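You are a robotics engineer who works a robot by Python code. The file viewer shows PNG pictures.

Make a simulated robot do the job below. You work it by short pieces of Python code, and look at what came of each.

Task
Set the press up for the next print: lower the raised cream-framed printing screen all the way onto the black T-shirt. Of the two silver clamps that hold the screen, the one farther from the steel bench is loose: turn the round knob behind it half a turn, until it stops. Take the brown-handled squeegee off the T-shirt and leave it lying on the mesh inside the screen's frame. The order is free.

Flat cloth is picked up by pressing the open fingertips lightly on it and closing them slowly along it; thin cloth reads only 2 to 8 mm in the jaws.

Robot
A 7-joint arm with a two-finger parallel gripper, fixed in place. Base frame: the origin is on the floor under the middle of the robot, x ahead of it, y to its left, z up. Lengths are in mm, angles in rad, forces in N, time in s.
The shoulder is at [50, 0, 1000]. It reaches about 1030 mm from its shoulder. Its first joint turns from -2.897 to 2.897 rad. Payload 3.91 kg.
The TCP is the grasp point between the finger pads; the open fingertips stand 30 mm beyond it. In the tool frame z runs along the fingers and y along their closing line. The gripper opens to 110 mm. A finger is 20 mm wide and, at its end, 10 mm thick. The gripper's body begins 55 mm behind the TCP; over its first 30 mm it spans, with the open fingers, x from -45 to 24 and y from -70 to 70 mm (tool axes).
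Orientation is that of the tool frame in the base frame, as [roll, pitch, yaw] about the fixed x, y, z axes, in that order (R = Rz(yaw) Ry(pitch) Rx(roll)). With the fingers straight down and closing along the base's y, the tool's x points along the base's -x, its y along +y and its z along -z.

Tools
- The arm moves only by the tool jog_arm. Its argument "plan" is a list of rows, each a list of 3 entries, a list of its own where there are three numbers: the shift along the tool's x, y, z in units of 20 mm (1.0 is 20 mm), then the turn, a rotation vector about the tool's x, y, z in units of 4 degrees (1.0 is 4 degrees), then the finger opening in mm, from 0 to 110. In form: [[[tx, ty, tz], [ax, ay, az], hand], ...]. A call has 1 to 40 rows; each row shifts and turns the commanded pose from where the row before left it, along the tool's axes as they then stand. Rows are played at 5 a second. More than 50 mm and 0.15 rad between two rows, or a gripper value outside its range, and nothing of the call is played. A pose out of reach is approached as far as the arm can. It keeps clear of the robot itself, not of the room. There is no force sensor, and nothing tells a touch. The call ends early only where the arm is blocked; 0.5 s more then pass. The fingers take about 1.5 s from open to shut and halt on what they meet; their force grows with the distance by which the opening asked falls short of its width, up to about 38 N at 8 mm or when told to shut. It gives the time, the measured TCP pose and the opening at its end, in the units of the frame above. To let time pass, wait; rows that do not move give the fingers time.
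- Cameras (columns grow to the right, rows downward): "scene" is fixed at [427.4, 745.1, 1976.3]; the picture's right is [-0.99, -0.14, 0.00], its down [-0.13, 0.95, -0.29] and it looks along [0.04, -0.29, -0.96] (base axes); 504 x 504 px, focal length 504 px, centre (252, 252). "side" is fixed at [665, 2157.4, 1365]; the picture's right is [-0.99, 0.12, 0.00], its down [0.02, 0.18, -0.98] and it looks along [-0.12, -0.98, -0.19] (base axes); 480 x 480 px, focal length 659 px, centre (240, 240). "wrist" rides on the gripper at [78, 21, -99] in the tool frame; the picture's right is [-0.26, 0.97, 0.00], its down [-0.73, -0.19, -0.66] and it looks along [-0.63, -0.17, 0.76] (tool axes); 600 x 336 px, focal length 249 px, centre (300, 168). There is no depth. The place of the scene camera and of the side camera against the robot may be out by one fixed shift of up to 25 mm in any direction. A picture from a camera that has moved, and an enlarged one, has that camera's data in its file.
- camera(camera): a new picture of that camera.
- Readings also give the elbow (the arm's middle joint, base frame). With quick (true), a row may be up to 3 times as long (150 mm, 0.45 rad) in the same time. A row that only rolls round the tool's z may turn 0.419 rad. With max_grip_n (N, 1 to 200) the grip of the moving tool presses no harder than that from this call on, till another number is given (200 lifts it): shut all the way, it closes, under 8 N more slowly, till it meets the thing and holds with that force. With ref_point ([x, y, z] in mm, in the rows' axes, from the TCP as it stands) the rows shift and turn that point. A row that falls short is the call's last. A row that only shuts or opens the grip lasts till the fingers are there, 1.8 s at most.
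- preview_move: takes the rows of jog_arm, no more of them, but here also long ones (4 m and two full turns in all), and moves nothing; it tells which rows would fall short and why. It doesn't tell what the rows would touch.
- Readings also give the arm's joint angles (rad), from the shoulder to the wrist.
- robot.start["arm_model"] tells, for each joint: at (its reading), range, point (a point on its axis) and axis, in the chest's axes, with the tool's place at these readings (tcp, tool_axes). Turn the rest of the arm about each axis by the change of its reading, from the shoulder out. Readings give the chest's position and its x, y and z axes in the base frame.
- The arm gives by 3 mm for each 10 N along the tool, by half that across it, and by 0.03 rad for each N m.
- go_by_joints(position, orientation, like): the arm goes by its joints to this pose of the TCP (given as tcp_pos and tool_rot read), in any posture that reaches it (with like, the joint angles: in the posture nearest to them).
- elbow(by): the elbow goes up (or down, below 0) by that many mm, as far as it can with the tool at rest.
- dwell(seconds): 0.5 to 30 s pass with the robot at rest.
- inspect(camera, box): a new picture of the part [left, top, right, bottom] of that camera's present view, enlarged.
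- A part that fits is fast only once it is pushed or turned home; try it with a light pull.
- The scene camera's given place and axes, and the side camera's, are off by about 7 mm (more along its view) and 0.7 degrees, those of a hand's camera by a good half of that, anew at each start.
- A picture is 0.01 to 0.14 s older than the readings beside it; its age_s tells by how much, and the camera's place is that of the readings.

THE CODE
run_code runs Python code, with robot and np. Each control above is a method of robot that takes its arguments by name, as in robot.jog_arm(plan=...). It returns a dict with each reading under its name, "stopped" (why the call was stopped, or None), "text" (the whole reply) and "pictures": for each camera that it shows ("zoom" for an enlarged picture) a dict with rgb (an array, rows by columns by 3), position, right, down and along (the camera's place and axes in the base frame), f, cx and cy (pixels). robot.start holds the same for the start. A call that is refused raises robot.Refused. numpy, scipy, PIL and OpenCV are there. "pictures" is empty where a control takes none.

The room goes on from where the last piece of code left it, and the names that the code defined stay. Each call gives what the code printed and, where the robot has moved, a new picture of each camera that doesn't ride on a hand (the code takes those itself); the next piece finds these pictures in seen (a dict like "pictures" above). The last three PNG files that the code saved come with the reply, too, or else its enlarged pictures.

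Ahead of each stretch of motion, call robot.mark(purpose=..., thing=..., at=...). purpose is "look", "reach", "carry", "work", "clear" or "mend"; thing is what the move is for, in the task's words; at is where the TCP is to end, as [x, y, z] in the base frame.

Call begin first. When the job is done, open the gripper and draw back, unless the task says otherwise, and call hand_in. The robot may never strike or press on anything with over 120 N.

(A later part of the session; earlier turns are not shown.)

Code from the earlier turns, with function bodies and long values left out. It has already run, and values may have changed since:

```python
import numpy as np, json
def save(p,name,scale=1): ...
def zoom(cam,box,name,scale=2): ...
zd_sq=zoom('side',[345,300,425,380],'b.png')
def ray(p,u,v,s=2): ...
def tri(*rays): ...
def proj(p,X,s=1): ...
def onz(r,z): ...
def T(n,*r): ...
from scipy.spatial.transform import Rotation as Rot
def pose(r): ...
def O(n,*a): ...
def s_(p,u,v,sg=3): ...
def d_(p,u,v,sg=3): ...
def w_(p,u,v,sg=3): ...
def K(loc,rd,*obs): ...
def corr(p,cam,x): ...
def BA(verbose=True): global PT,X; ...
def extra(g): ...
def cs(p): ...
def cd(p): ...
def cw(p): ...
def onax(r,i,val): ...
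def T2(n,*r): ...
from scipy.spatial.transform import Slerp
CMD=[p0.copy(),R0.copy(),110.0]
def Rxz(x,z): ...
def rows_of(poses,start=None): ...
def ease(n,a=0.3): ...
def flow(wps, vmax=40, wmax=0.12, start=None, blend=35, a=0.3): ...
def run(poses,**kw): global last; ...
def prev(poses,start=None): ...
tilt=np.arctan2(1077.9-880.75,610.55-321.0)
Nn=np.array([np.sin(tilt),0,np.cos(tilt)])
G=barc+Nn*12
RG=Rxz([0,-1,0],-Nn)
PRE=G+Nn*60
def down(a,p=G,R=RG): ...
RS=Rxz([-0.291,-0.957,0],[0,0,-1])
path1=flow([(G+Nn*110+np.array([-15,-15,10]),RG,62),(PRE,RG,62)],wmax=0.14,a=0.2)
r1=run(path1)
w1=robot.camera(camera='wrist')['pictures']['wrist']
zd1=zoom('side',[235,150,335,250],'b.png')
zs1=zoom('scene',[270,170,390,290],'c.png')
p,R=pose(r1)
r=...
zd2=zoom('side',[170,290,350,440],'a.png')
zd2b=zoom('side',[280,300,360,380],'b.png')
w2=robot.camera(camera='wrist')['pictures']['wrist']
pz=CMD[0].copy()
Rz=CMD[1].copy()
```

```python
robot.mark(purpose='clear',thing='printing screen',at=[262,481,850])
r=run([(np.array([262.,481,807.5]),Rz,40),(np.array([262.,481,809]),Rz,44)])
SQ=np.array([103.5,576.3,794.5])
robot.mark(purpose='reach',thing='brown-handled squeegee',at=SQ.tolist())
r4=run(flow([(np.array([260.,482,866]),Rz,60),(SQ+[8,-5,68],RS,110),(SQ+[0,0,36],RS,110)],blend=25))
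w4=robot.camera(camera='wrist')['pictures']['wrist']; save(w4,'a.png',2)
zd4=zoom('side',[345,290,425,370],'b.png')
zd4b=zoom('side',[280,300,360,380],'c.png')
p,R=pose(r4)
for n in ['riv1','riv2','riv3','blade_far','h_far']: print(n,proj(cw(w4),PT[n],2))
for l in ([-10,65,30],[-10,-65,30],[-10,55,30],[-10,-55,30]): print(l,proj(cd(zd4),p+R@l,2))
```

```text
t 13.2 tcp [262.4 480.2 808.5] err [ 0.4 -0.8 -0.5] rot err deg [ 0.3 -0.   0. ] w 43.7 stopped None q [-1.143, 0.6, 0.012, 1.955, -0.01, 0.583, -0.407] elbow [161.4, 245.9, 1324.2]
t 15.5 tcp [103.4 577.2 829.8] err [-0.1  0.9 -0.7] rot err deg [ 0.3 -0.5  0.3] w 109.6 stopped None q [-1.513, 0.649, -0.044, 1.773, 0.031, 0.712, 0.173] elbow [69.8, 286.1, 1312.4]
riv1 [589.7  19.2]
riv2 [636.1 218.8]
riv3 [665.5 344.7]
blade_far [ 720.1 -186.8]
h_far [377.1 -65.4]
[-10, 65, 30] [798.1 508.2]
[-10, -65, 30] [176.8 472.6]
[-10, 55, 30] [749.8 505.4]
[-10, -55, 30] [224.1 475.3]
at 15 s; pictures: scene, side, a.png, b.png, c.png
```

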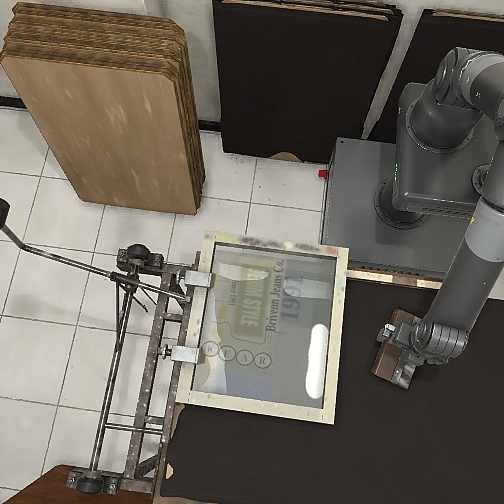

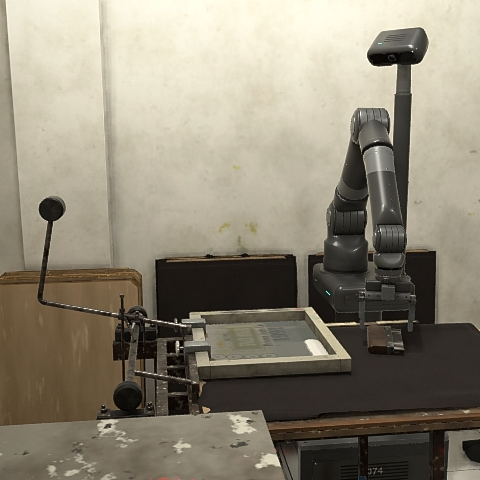

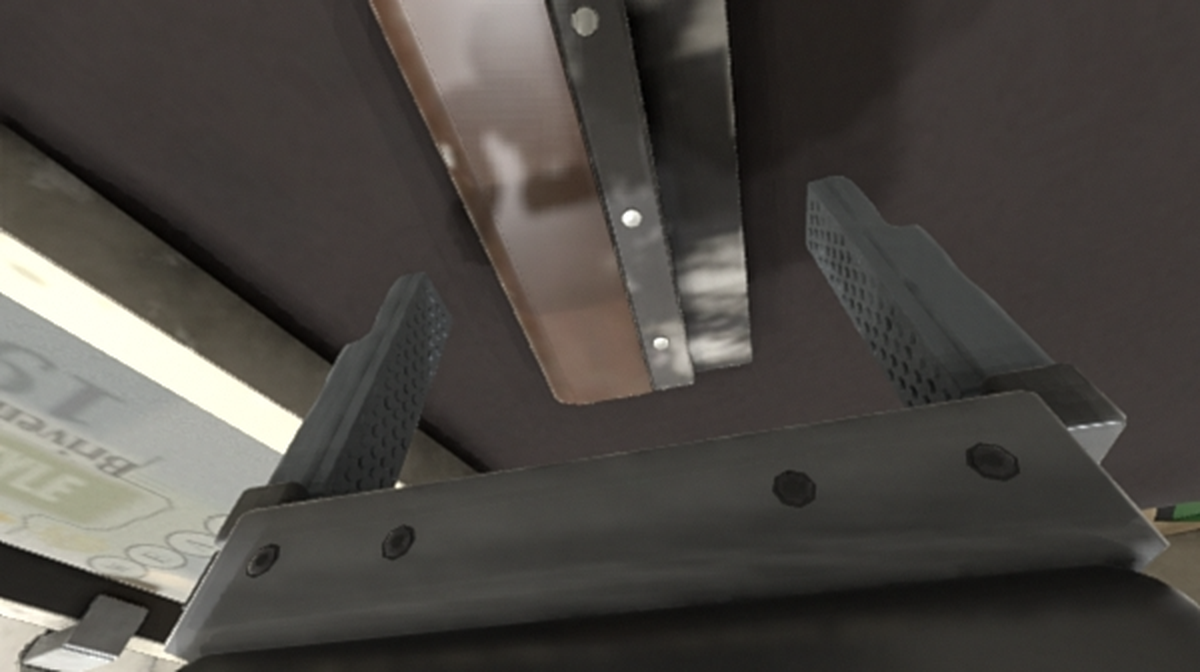

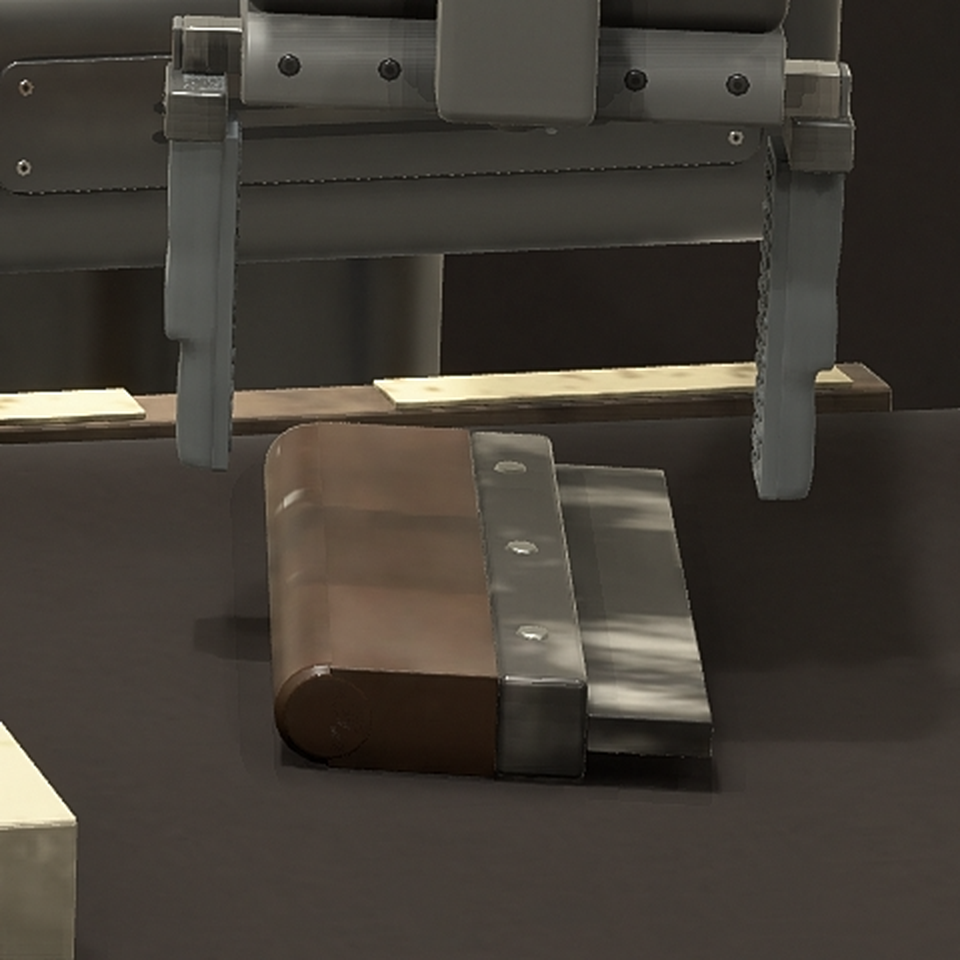

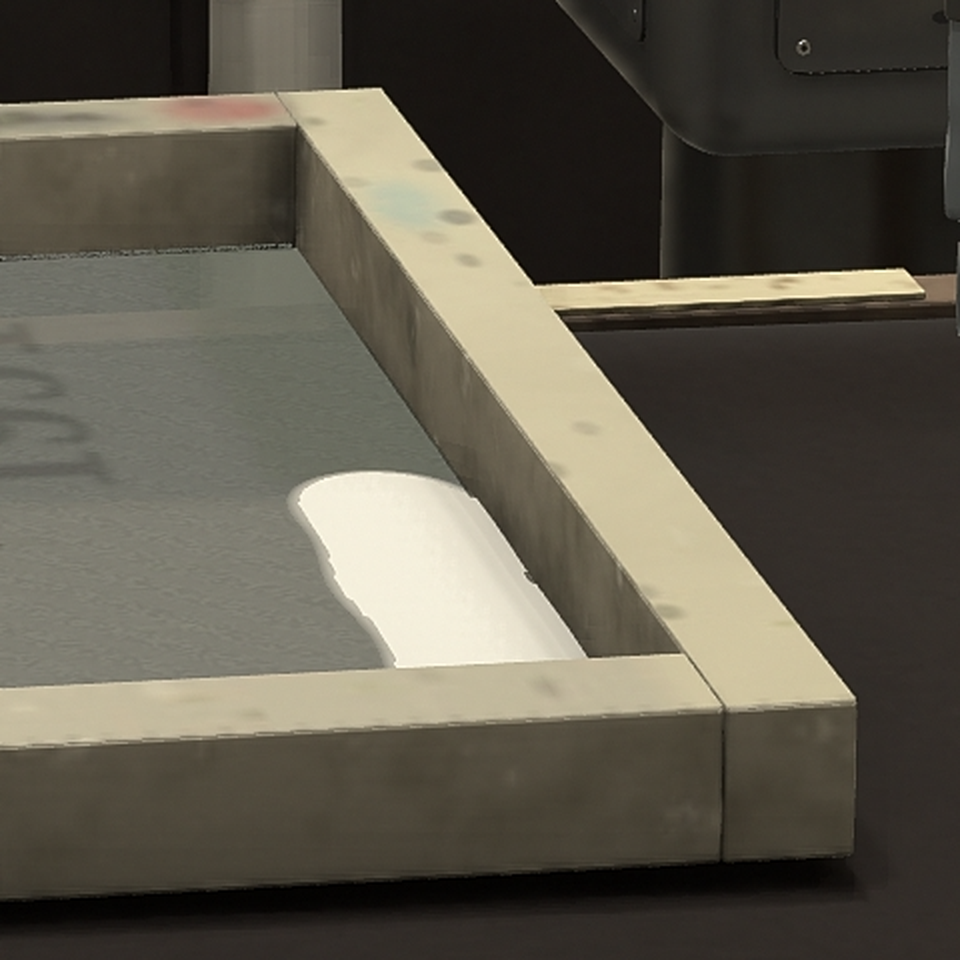

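```python
O('riv1',w_(w4,584,21,2));O('riv2',w_(w4,631,217,2));O('riv3',w_(w4,661,343,2));O('blade_near',w_(w4,752,361,3))
K([-10,60,30],r4,d_(zd4,783,499,4));K([-10,-60,30],r4,d_(zd4,204,468,4))
K([-10,36,30],r1,d_(zd1,585,495,4));K([-10,-36,30],r1,d_(zd1,362,652,4))
K([0,41,30],r1,s_(zs1,549,707,6))
BA(False)
for n in ['riv1','riv2','riv3','blade_far','blade_near','h_near','h_far']: print(n,PT[n])
zs5=zoom('scene',[165,225,365,425],'a.png')
zs6=zoom('scene',[135,240,219,324],'b.png')
zd6=zoom('side',[145,295,225,375],'c.png')
```

```text
cost 12.459177261526957 shift [  2.2  -4.4 -14. ] 
scene [0.6 0.8 2.5] [-0.2 -0.   0.5] 
side [-1.2  0.3  3.4] [-0.2 -0.2  0.3] 
wrist [-3.9  1.   2.1] [-0.2  0.2 -0.1]
riv1 [ 80.7 525.8 782.4]
riv2 [ 96.5 578.1 782.3]
riv3 [112.5 630.9 782.4]
blade_far [ 39.1 509.9 774.3]
blade_near [ 87.  667.2 775.1]
h_near [160.2 644.8 782.2]
h_far [112.5 487.6 781.2]
at 15 s; pictures: a.png, b.png, c.png
```

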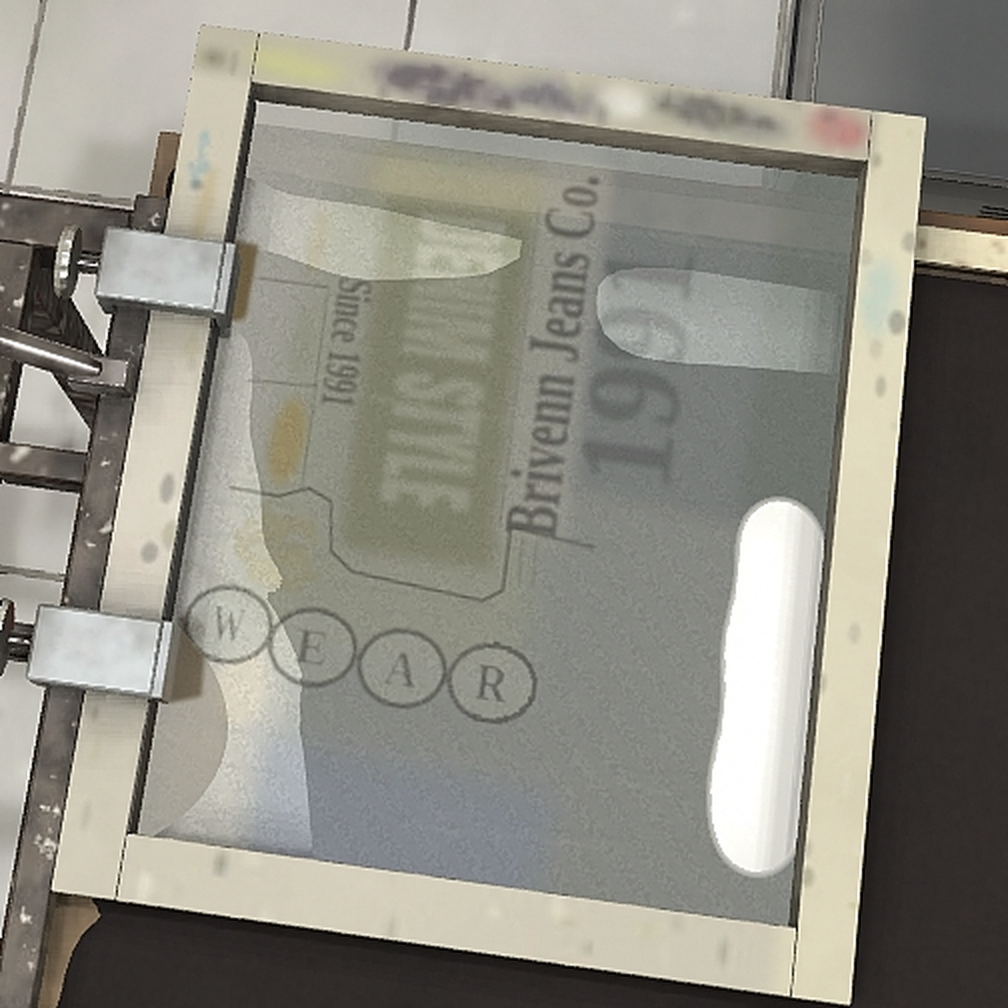

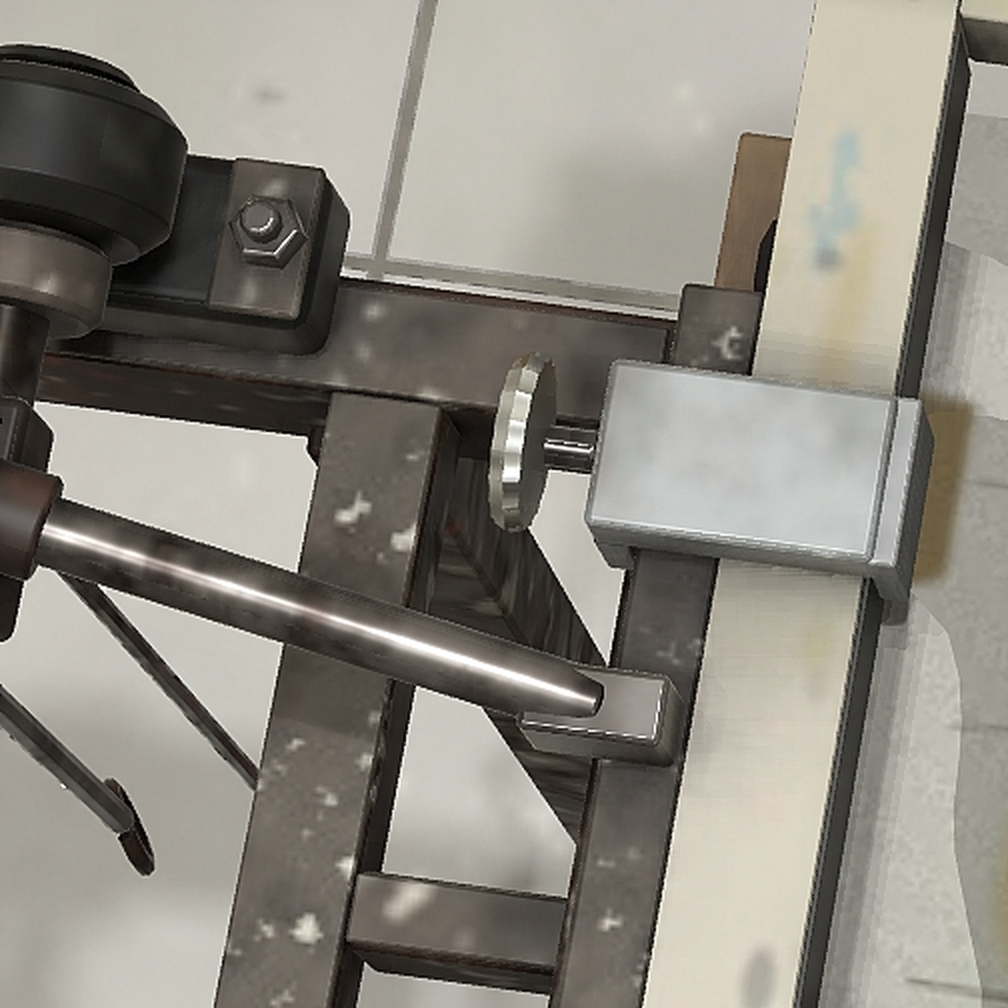

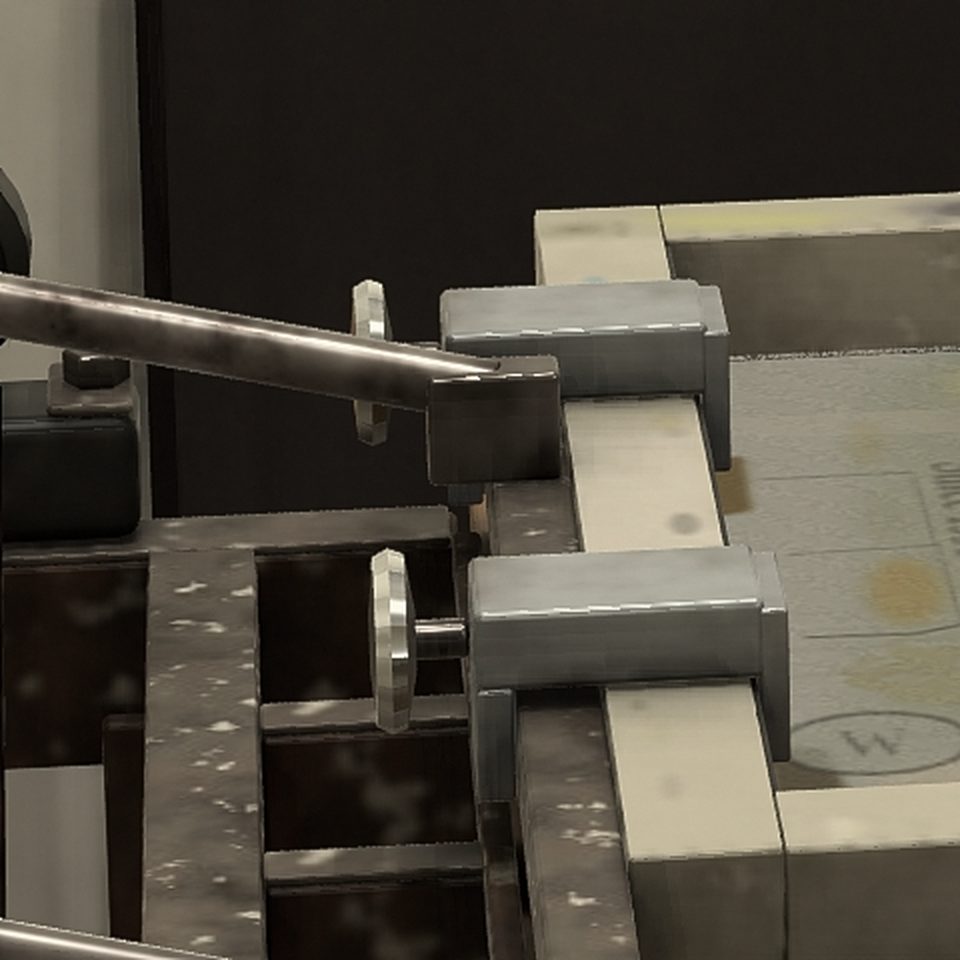

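```python
O('L_front_ylo',s_(zs5,927,118,2),d_(zd4b,382,88,3))
O('L_front_yhi',s_(zs5,853,1003,2),d_(zd4b,856,700,3))
O('L_back_ylo',s_(zs5,201,25,2),d_(zd6,535,210,3))
O('L_back_yhi',s_(zs5,52,891,2),d_(zd6,628,862,3))
O('L_in_front_ylo',s_(zs5,867,161,2),d_(zd4b,297,124,3))
O('L_in_front_ylo_bot',s_(zs5,857,180,4),d_(zd4b,295,247,3))
O('L_in_back_ylo',s_(zs5,251,83,2),d_(zd6,665,239,3))
O('knob',s_(zs6,522,442,3),d_(zd6,371,362,3))
O('L_blk_back',s_(zs6,518,727,3),d_(zd6,428,378,3))
O('L_blk_front',s_(zs6,659,742,3),d_(zd6,558,373,3))
O('L_cl_back',s_(zs6,588,521,4),d_(zd6,443,335,4))
O('L_cl_back_lo',s_(zs6,613,362,4),d_(zd6,441,292,4))
BA(False)
for n in PT:
    if n.startswith('L_') or n in('knob','stud_lo','stud_hi'): print(n,PT[n])
kn=PT['knob']
print('knob top/bot',onax(ray(cd(zd6),370,280),1,kn[1]),onax(ray(cd(zd6),372,444),1,kn[1]))
print('knob y',onz(ray(cs(zs6),535,352),kn[2]),onz(ray(cs(zs6),512,532),kn[2]))
for z in (815,820,825):print('rod',onz(ray(cs(zs6),420,641),z),onz(ray(cs(zs6),430,608),z))
print('rod side',onax(ray(cd(zd6),371,366),1,530),onax(ray(cd(zd6),371,336),1,530))
print('beam',T2('beam',ray(cs(zs6),441,406),ray(cd(zd6),256,548)),onz(ray(cs(zs6),500,298),756))
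print('ink',onz(ray(cs(zs5),710,800),768),onz(ray(cs(zs5),778,497),768))
print('sq bottom',onax(ray(cd(zd_sq),497,657),1,654))
```

```text
cost 13.964022751860323 shift [  2.3  -4.  -13.9] 
scene [0.6 0.9 2.2] [-0.1 -0.   0.5] 
side [-1.2  0.3  3.8] [-0.2 -0.2  0.3] 
wrist [-3.9  1.   2.1] [-0.2  0.2 -0.1]
stud_lo [701.3 444.3 804.4]
stud_hi [702.2 949.9 803.8]
L_front_ylo [248.2 358.6 799.4]
L_front_yhi [248.8 762.2 798.6]
L_back_ylo [599.5 357.7 798.7]
L_back_yhi [600.5 762.5 797.1]
L_in_front_ylo [274.5 383.6 799.1]
L_in_front_ylo_bot [274.8 384.6 769. ]
L_in_back_ylo [570.7 383.6 798.4]
knob [641.2 483.2 804.4]
L_blk_back [629.9 541.9 819.5]
L_blk_front [602.5 541.1 819.1]
L_cl_back [624.7 499.3 814.9]
L_cl_back_lo [624.8 467.2 814.5]
knob top/bot [640.7 483.2 823.1] [641.2 483.2 785.6]
knob y [642.1 464.8 804.4] [640.2 501.3 804.4]
rod [652.1 527.  815. ] [651.4 520.4 815. ]
rod [651.2 528.  820. ] [650.4 521.3 820. ]
rod [650.2 528.9 825. ] [649.4 522.3 825. ]
rod side [641.8 530.  818.8] [641.6 530.  825.5]
beam [667.5 467.5 757.5] [0.4, 0.4]
beam [667.5 467.5 757.5] [660.2 442.9 756. ]
ink [315.4 684.4 768. ] [297.9 543.2 768. ]
sq bottom [127.2 654.  760.2]
at 15 s; pictures: none, as the robot has not moved
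```

```python
SQ=np.array([104.9,575.6,793.5])
r=run(flow([(SQ,RS,110)],vmax=16)+[(SQ,RS,0)],max_grip_n=30)
w5=robot.camera(camera='wrist')['pictures']['wrist']; save(w5,'a.png',2)
zd5=zoom('side',[345,290,425,370],'b.png')
```

```text
t 18.1 tcp [107.  576.1 793.5] err [2.1 0.5 0. ] rot err deg [ 0.4 -0.3 -0.2] w 87.4 stopped None q [-1.504, 0.709, -0.038, 1.782, 0.033, 0.646, 0.176] elbow [70.9, 302.8, 1292.0]
at 18 s; pictures: scene, side, a.png, b.png
```

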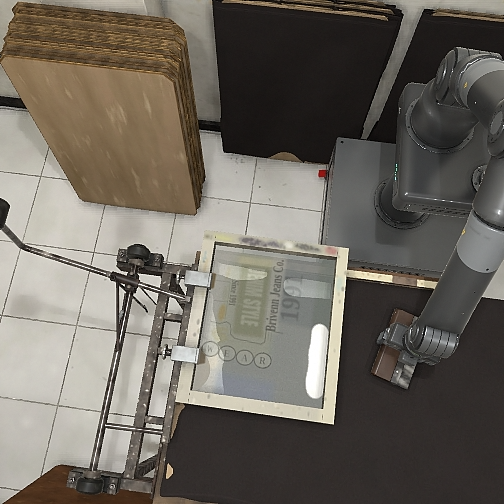

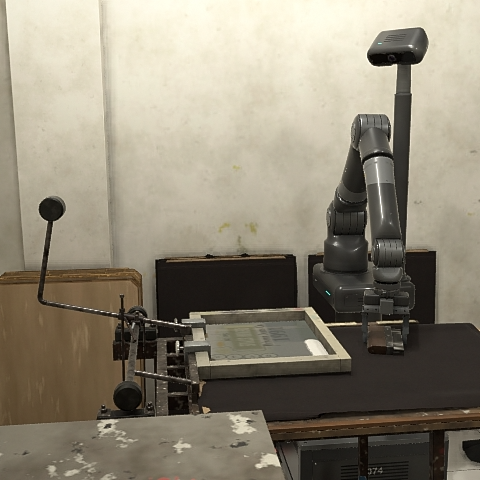

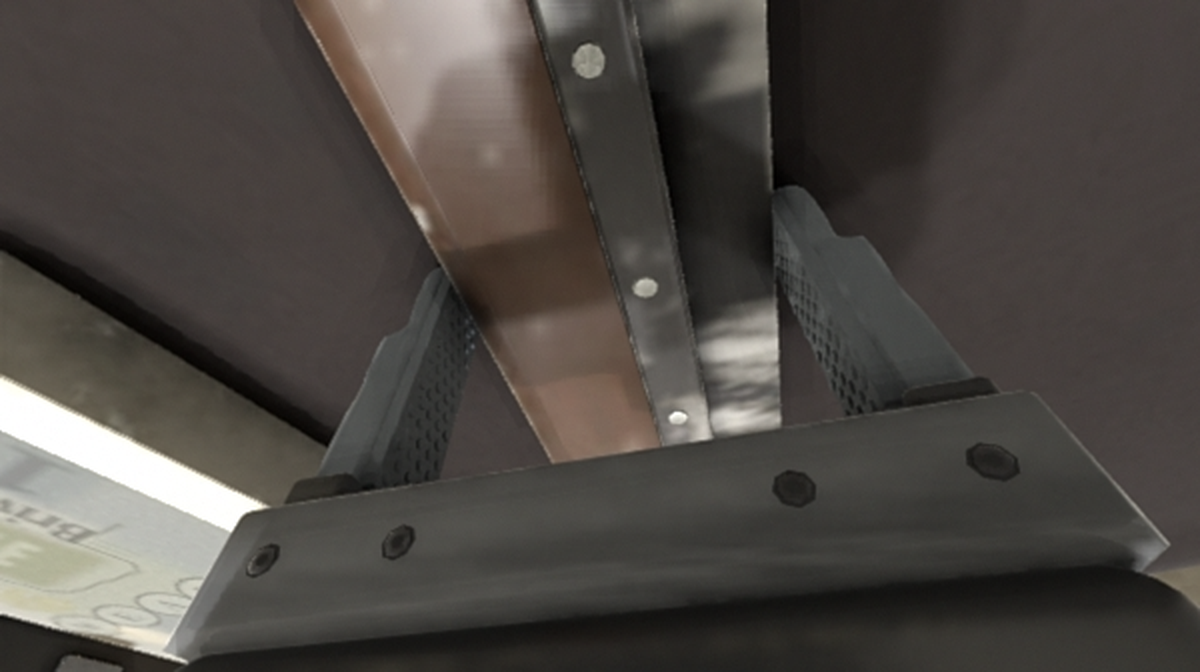

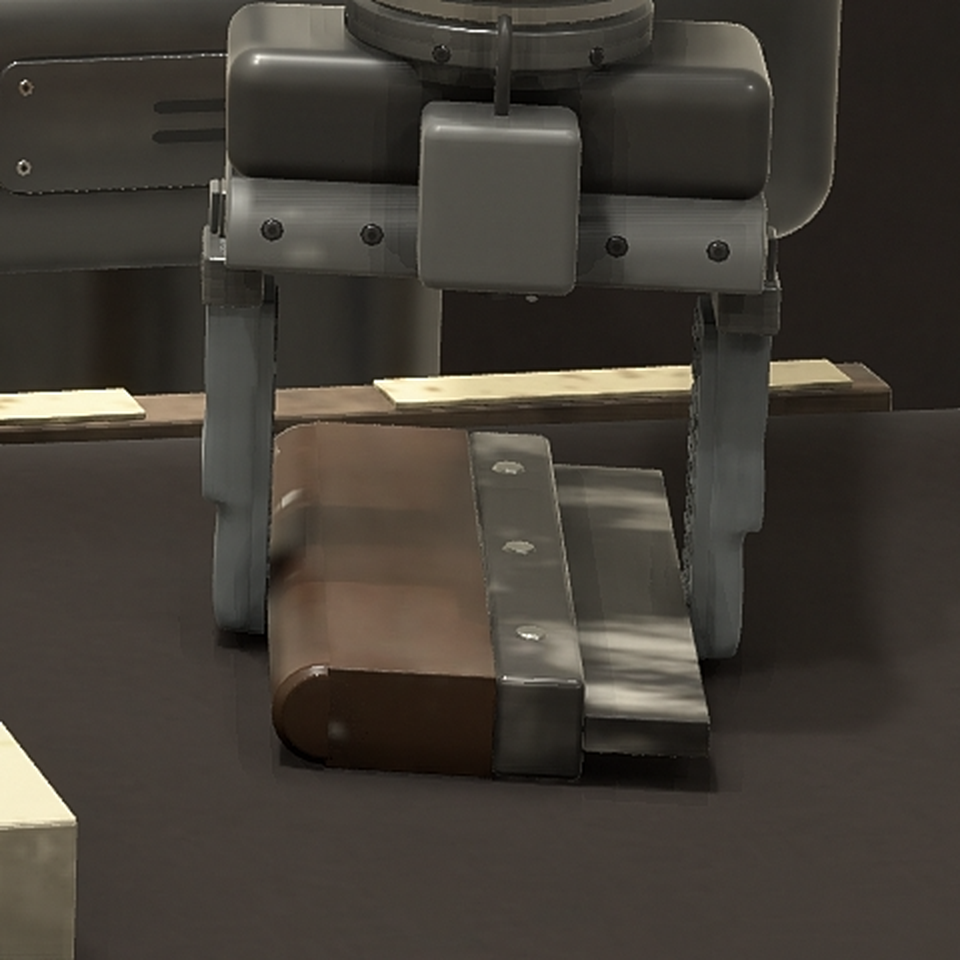

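```python
RP=Rxz([0,-1,0],[0,0,-1]); PL=np.array([430.,560,801.8])
robot.mark(purpose='carry',thing='brown-handled squeegee onto the mesh inside the frame',at=PL.tolist())
r6=run(flow([(SQ+[2,0,78],RS,0),(PL+[0,0,70],RP,0),(PL+[0,0,8],RP,0)],vmax=34,blend=35)+[(PL+[0,0,4],RP,0),(PL,RP,0)])
w6=robot.camera(camera='wrist')['pictures']['wrist']; save(w6,'a.png',2)
zd7=zoom('side',[225,290,305,370],'b.png')
```

```text
t 22.6 tcp [430.8 561.9 803.8] err [0.8 1.9 2. ] rot err deg [ 0.3  0.  -0. ] w 87.4 stopped None q [-0.981, 0.874, -0.012, 1.405, 0.017, 0.859, -0.609] elbow [243.1, 290.3, 1239.7]
at 23 s; pictures: scene, side, a.png, b.png
```

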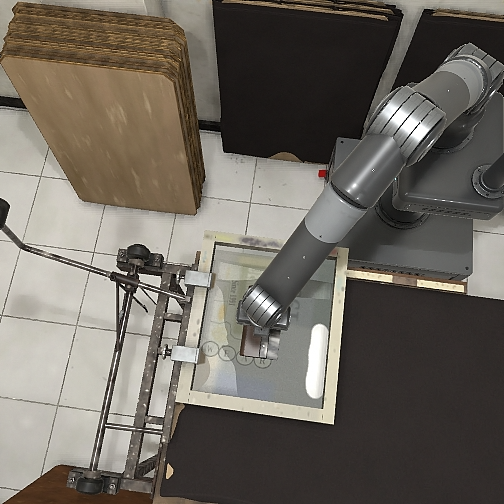

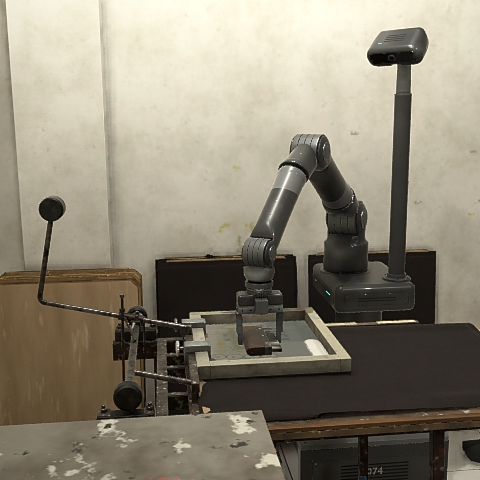

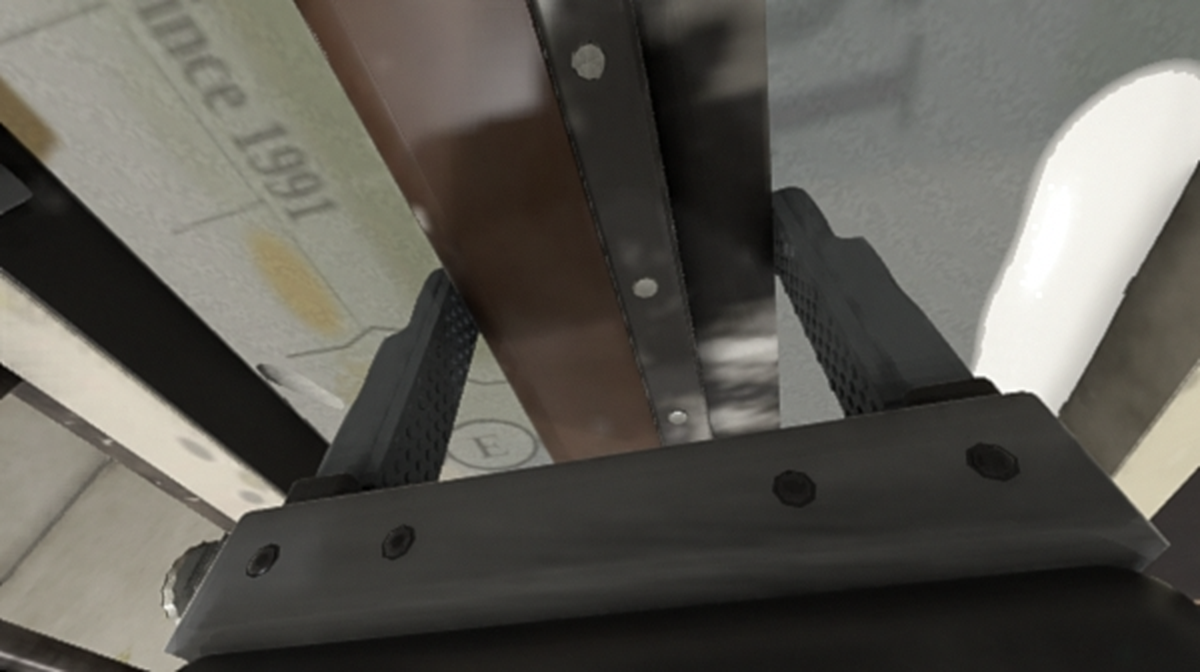

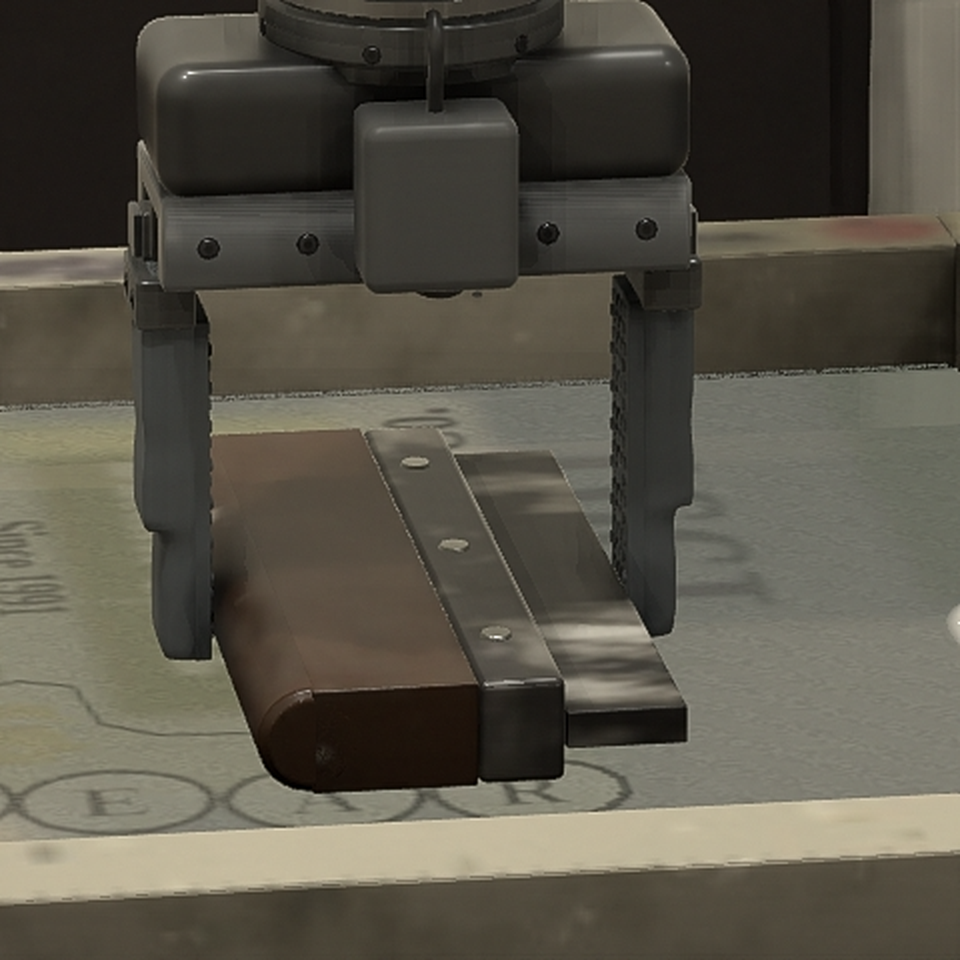

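```python
KN0=np.array([642.0,483.2,804.4])
def kpose(th,back=0,K=None):
    K=KN0 if K is None else K
    t=np.radians(th); d=np.array([0,np.sin(t),np.cos(t)])
    return K+d*(19+back),Rxz([-1,0,0],-d)
def boxpts(lo,hi,st=4):
    g=[np.linspace(a,b,max(2,int((b-a)/st)+1)) for a,b in zip(lo,hi)]
    Q=np.stack(np.meshgrid(*g,indexing='ij'),-1).reshape(-1,3)
    m=np.any((Q==np.array(lo))|(Q==np.array(hi)),1); return Q[m]
BODY={'body':boxpts([-24,-58,-108],[24,58,-55]),'sidebox':boxpts([-46,-18,-97],[-24,18,-58]),'ring':boxpts([-37,-37,-250],[37,37,-108],6),'cam':boxpts([62,2,-124],[102,42,-85]),'brk':boxpts([30,0,-135],[70,25,-112])}
def hand(w):
    h=dict(BODY)
    f=np.r_[boxpts([-10,w/2,3],[10,w/2+10,30],2.5),boxpts([-11,w/2,-44],[11,w/2+13.5,3],2.5),boxpts([-13,w/2,-55],[13,w/2+15,-44])]
    h['f+']=f;h['f-']=f*[1,-1,1];return h
BOX={'frame_back':([571,358,765],[600,762,799]),'frame_side':([248,358,765],[600,384,799]),'clamp':([563,467,765],[625,500,815]),'bar':([600,445,770],[617,850,792]),'blk':([602,524,795],[630,542,820]),'beam':([612,443,700],[800,468,757.5]),'rail':([667,443,700],[691,950,757.5]),'table':([-200,400,700],[613,1000,762]),'bblock':([693,427,757],[797,461,805]),'bearing':([713,413,783],[771,465,846]),'hub':([722,495,800],[790,540,880]),'sq':([386,477,769],[475,645,793])}
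def clear(poses):
    best={}
    for i,(p,R,w) in enumerate(poses):
        for hn,Q in hand(w).items():
            Wp=p+Q@R.T
            ds={on:np.linalg.norm(np.maximum(np.maximum(np.array(lo)-Wp,Wp-np.array(hi)),0),axis=1).min() for on,(lo,hi) in BOX.items()}
            a=np.array([625,534,817.]);b=np.array([730,515,830.]);t=np.clip((Wp-a)@(b-a)/((b-a)@(b-a)),0,1)
            ds['rod']=np.linalg.norm(Wp-a-t[:,None]*(b-a),axis=1).min()-6.8
            for on,d in ds.items():
                if d<best.get((hn,on),(1e9,))[0]: best[(hn,on)]=(round(float(d),1),i)
    print(sorted([(v,k) for k,v in best.items() if v[0]<25]))
st=[PL+[0,1,1.5],RP,108]
pA,RA=kpose(-80,42)
Rmid=Slerp([0,1],Rot.from_matrix([RP,RA]))(0.8).as_matrix()
path=flow([(PL+[0,0,75],RP,108),(np.array([625,425,895.]),Rmid,60),(pA,RA,56)],start=st,wmax=0.13,blend=45)
print(len(path));clear(path)
clear([(*kpose(-80,b),56) for b in (40,20,0)])
clear([(*kpose(t),46) for t in range(-80,-11,4)])
prev([tuple(st)]+path[:39])
prev([tuple(st),path[8],path[16],path[-1]]+[(*kpose(t),46) for t in range(-80,-11,4)])
```

```text
23
[((9.0, 0), ('f-', 'sq')), ((10.0, 0), ('f+', 'sq')), ((11.6, 19), ('f-', 'bar')), ((14.9, 22), ('f-', 'beam')), ((17.9, 11), ('f-', 'clamp')), ((18.0, 22), ('body', 'frame_back')), ((18.0, 22), ('body', 'frame_side')), ((18.9, 0), ('f+', 'table')), ((18.9, 0), ('f-', 'table')), ((21.1, 22), ('f-', 'rail'))]
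[((5.0, 2), ('body', 'table')), ((7.0, 1), ('f-', 'clamp')), ((7.2, 2), ('ring', 'frame_back')), ((7.2, 2), ('ring', 'frame_side')), ((8.8, 2), ('f-', 'beam')), ((14.0, 2), ('f-', 'bar')), ((16.5, 2), ('f-', 'rail')), ((16.6, 2), ('f+', 'clamp')), ((18.0, 0), ('body', 'frame_back')), ((18.0, 0), ('body', 'frame_side')), ((18.5, 2), ('f-', 'table')), ((22.1, 2), ('sidebox', 'bblock')), ((24.3, 2), ('f+', 'rod'))]
[((5.0, 0), ('body', 'table')), ((6.4, 16), ('f+', 'blk')), ((7.0, 0), ('f-', 'clamp')), ((7.0, 11), ('f+', 'rod')), ((7.2, 0), ('ring', 'frame_back')), ((7.2, 0), ('ring', 'frame_side')), ((7.7, 12), ('f+', 'clamp')), ((13.7, 0), ('f-', 'beam')), ((14.0, 0), ('f-', 'bar')), ((16.3, 17), ('f+', 'bar')), ((18.0, 0), ('body', 'frame_back')), ((18.0, 0), ('body', 'frame_side')), ((19.3, 2), ('f-', 'rail')), ((20.2, 0), ('f-', 'table')), ((22.1, 0), ('sidebox', 'bblock'))]
every row is in reach
every row is in reach
at 23 s; pictures: scene, side
```

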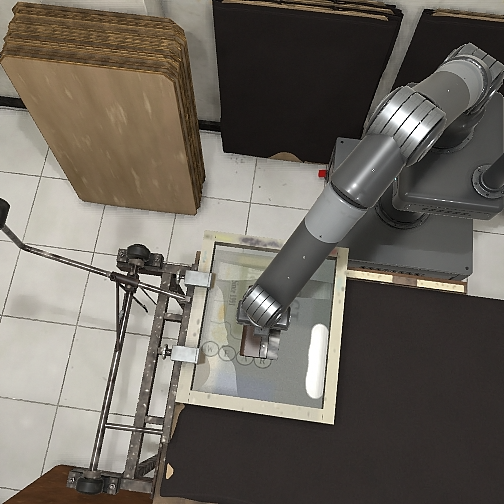

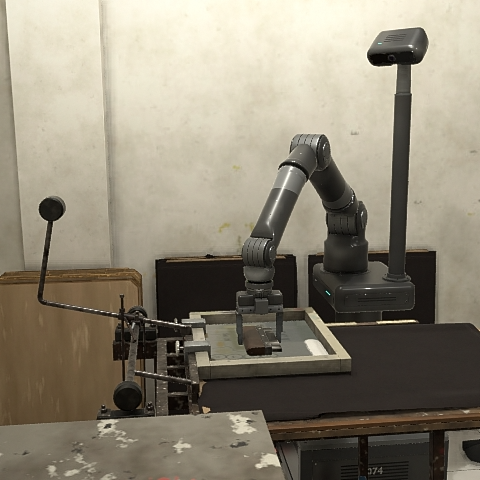

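```python
robot.mark(purpose='clear',thing='brown-handled squeegee',at=(PL+[0,0,75]).tolist())
r=run([(PL+[0,1,1.5],RP,108)]*2)
pA,RA=kpose(-76,42)
Rmid=Slerp([0,1],Rot.from_matrix([RP,RA]))(0.85).as_matrix()
path=flow([(PL+[0,0,85],RP,108),(np.array([642,418,905.]),Rmid,60),(pA,RA,54)],wmax=0.13,blend=45)
clear(path)
robot.mark(purpose='reach',thing='round knob of the clamp farther from the steel bench',at=kpose(-76)[0].tolist())
if r['width']>100: r7=run(path)
w7=robot.camera(camera='wrist')['pictures']['wrist']; save(w7,'a.png',2)
print(proj(cw(w7),PT['knob'],2))
u,v=proj(cw(w7),PT['knob'])
zw7=zoom('wrist',[int(u-90),int(v-50),int(u+90),int(v+51)],'b.png')
zs7=zoom('scene',[135,220,219,304],'c.png')
```

```text
t 23.2 tcp [431.2 561.8 802.2] err [ 1.2  0.8 -1.1] rot err deg [ 0.3  0.  -0. ] w 108.2 stopped None q [-0.981, 0.876, -0.012, 1.401, 0.017, 0.862, -0.609] elbow [244.5, 290.5, 1239.8]
[((9.0, 0), ('f-', 'sq')), ((10.0, 0), ('f+', 'sq')), ((15.0, 22), ('f-', 'bar')), ((18.0, 22), ('body', 'frame_back')), ((18.0, 22), ('body', 'frame_side')), ((18.5, 22), ('f-', 'beam')), ((18.8, 0), ('f+', 'table')), ((18.8, 0), ('f-', 'table')), ((21.6, 22), ('f-', 'clamp')), ((23.8, 22), ('f-', 'rail'))]
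t 28.6 tcp [642.9 426.2 820.5] err [0.9 2.2 1.3] rot err deg [-0.  -0.3  0.3] w 54.5 stopped None q [-0.005, 1.121, 0.538, 1.522, 1.382, 0.824, -0.972] elbow [444.2, 24.2, 1153.1]
[607.5 209.5]
at 29 s; pictures: scene, side, a.png, b.png, c.png
```

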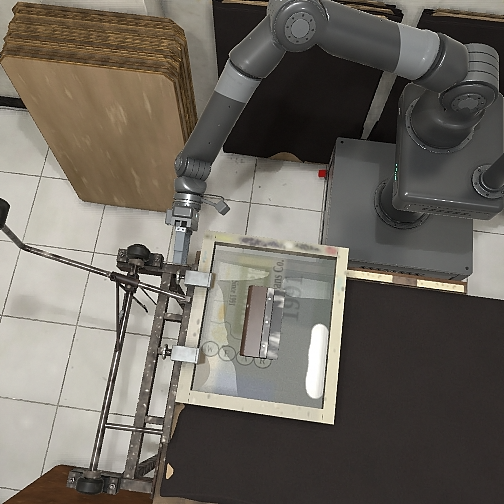

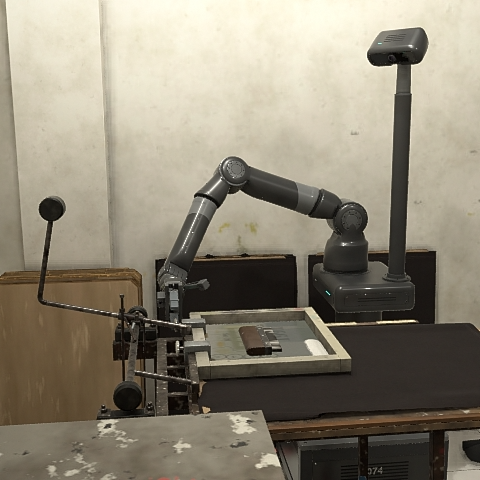

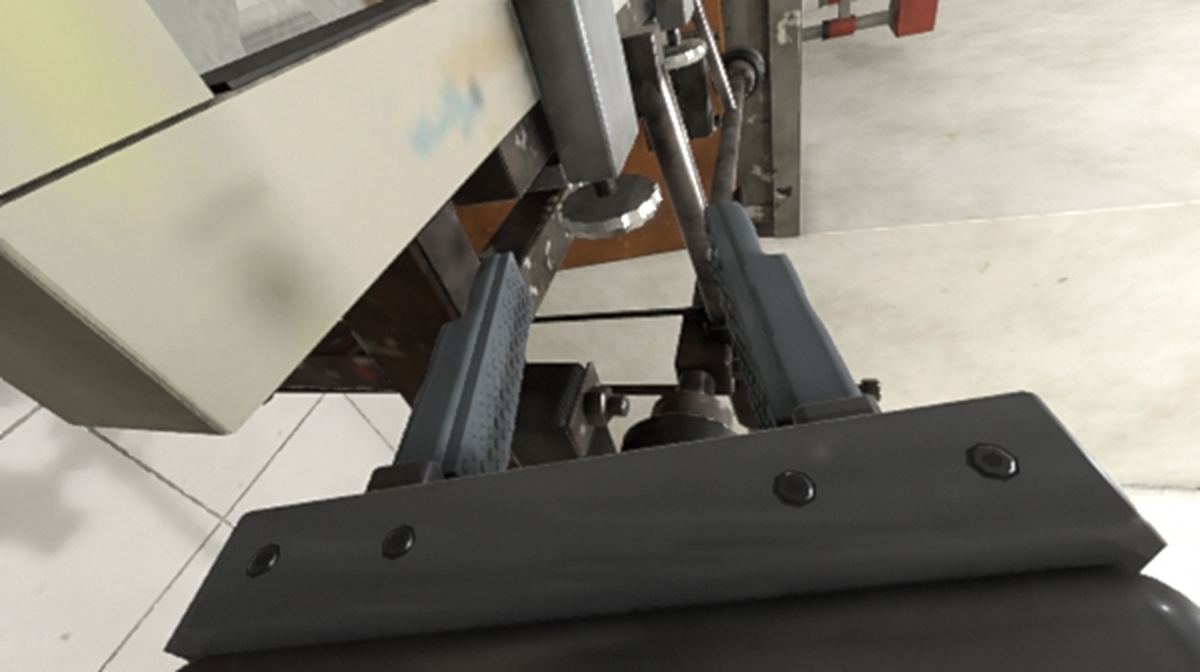

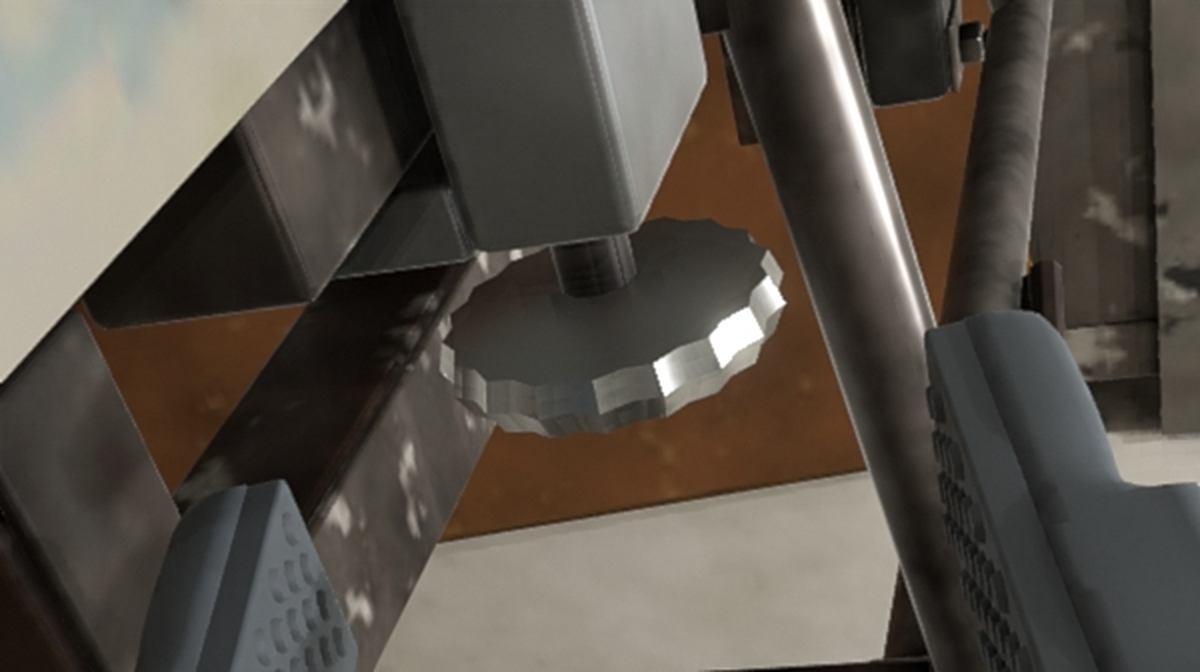

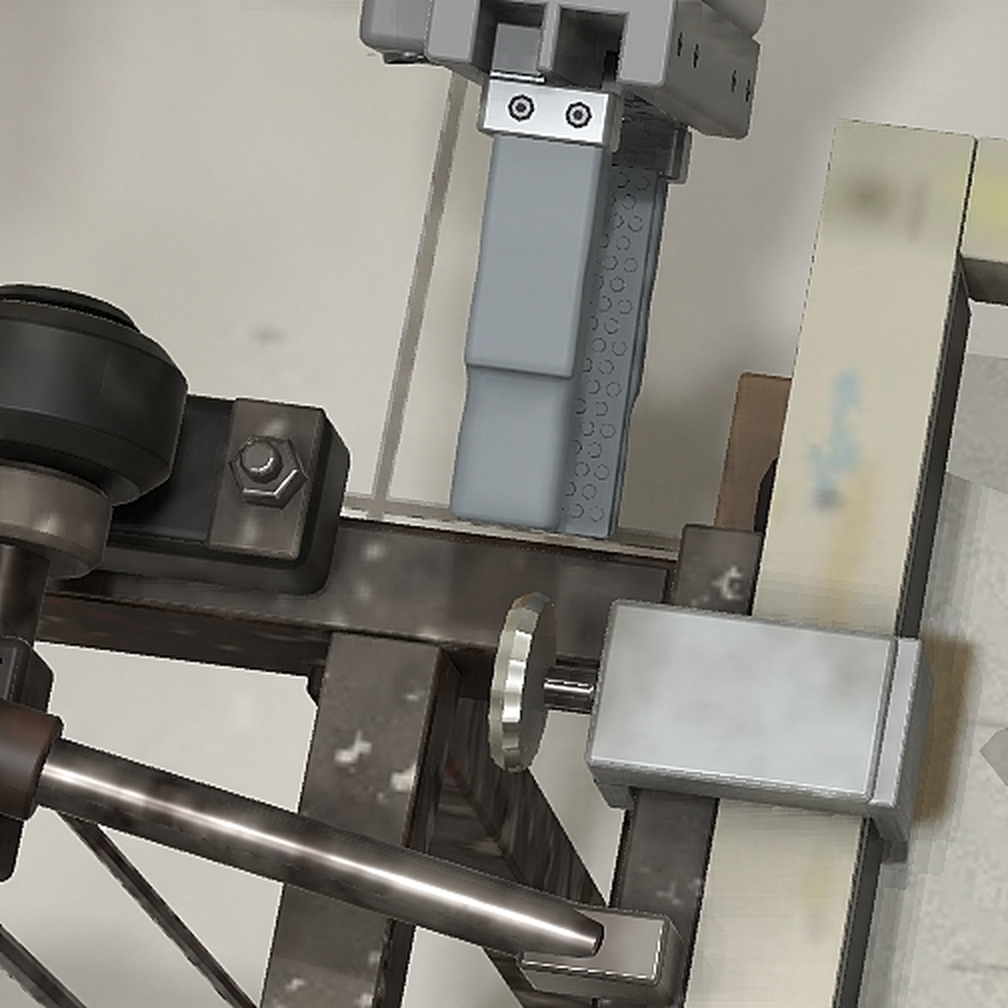

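```python
r7b=robot.camera(camera='wrist'); print(r7b.get('tcp_pos'), r7b['text'])
u,v=proj(cw(w7),PT['knob'])
zk0=zoom('wrist',[int(u-48),int(v-30),int(u+52),int(v+26)],'a.png')
print(zk0['position'],w7['position'])
K([0,27.2+10,30],r7,s_(zs7,503,524,3)); K([0,-27.2,30],r7,s_(zs7,563,531,6))
O('L_back_ylo',w_(w7,228,433,4)); O('L_cl_back_lo',w_(zw7,636,232,6)); O('L_cl_back',w_(zw7,706,75,6))
O('knob',w_(zw7,608,320,6))
BA(False); print(PT['knob'],PT['L_cl_back_lo'])
zd8=zoom('side',[135,270,215,350],'b.png')
p,R=pose(r7)
for l in ([10,27.2,30],[-10,27.2,30],[10,37.2,30],[-10,37.2,30]): print(l,proj(cd(zd8),p+R@l,2))
```

```text
None taken
[563.4 335.9 863.5] [563.4 335.9 863.5]
cost 16.479048728299574 shift [  0.9  -4.8 -13.4] 
scene [0.1 0.4 2.6] [-0.2 -0.1  0.4] 
side [-0.4  0.4  3. ] [-0.2 -0.2  0.3] 
wrist [-4.   1.5  2.9] [-0.1  0.3 -0.1]
[641.  484.7 804.9] [624.7 468.7 815.2]
[10, 27.2, 30] [522.2 477.1]
[-10, 27.2, 30] [431.1 480.5]
[10, 37.2, 30] [521.7 437.9]
[-10, 37.2, 30] [430.4 441.2]
at 29 s; pictures: a.png, b.png
```

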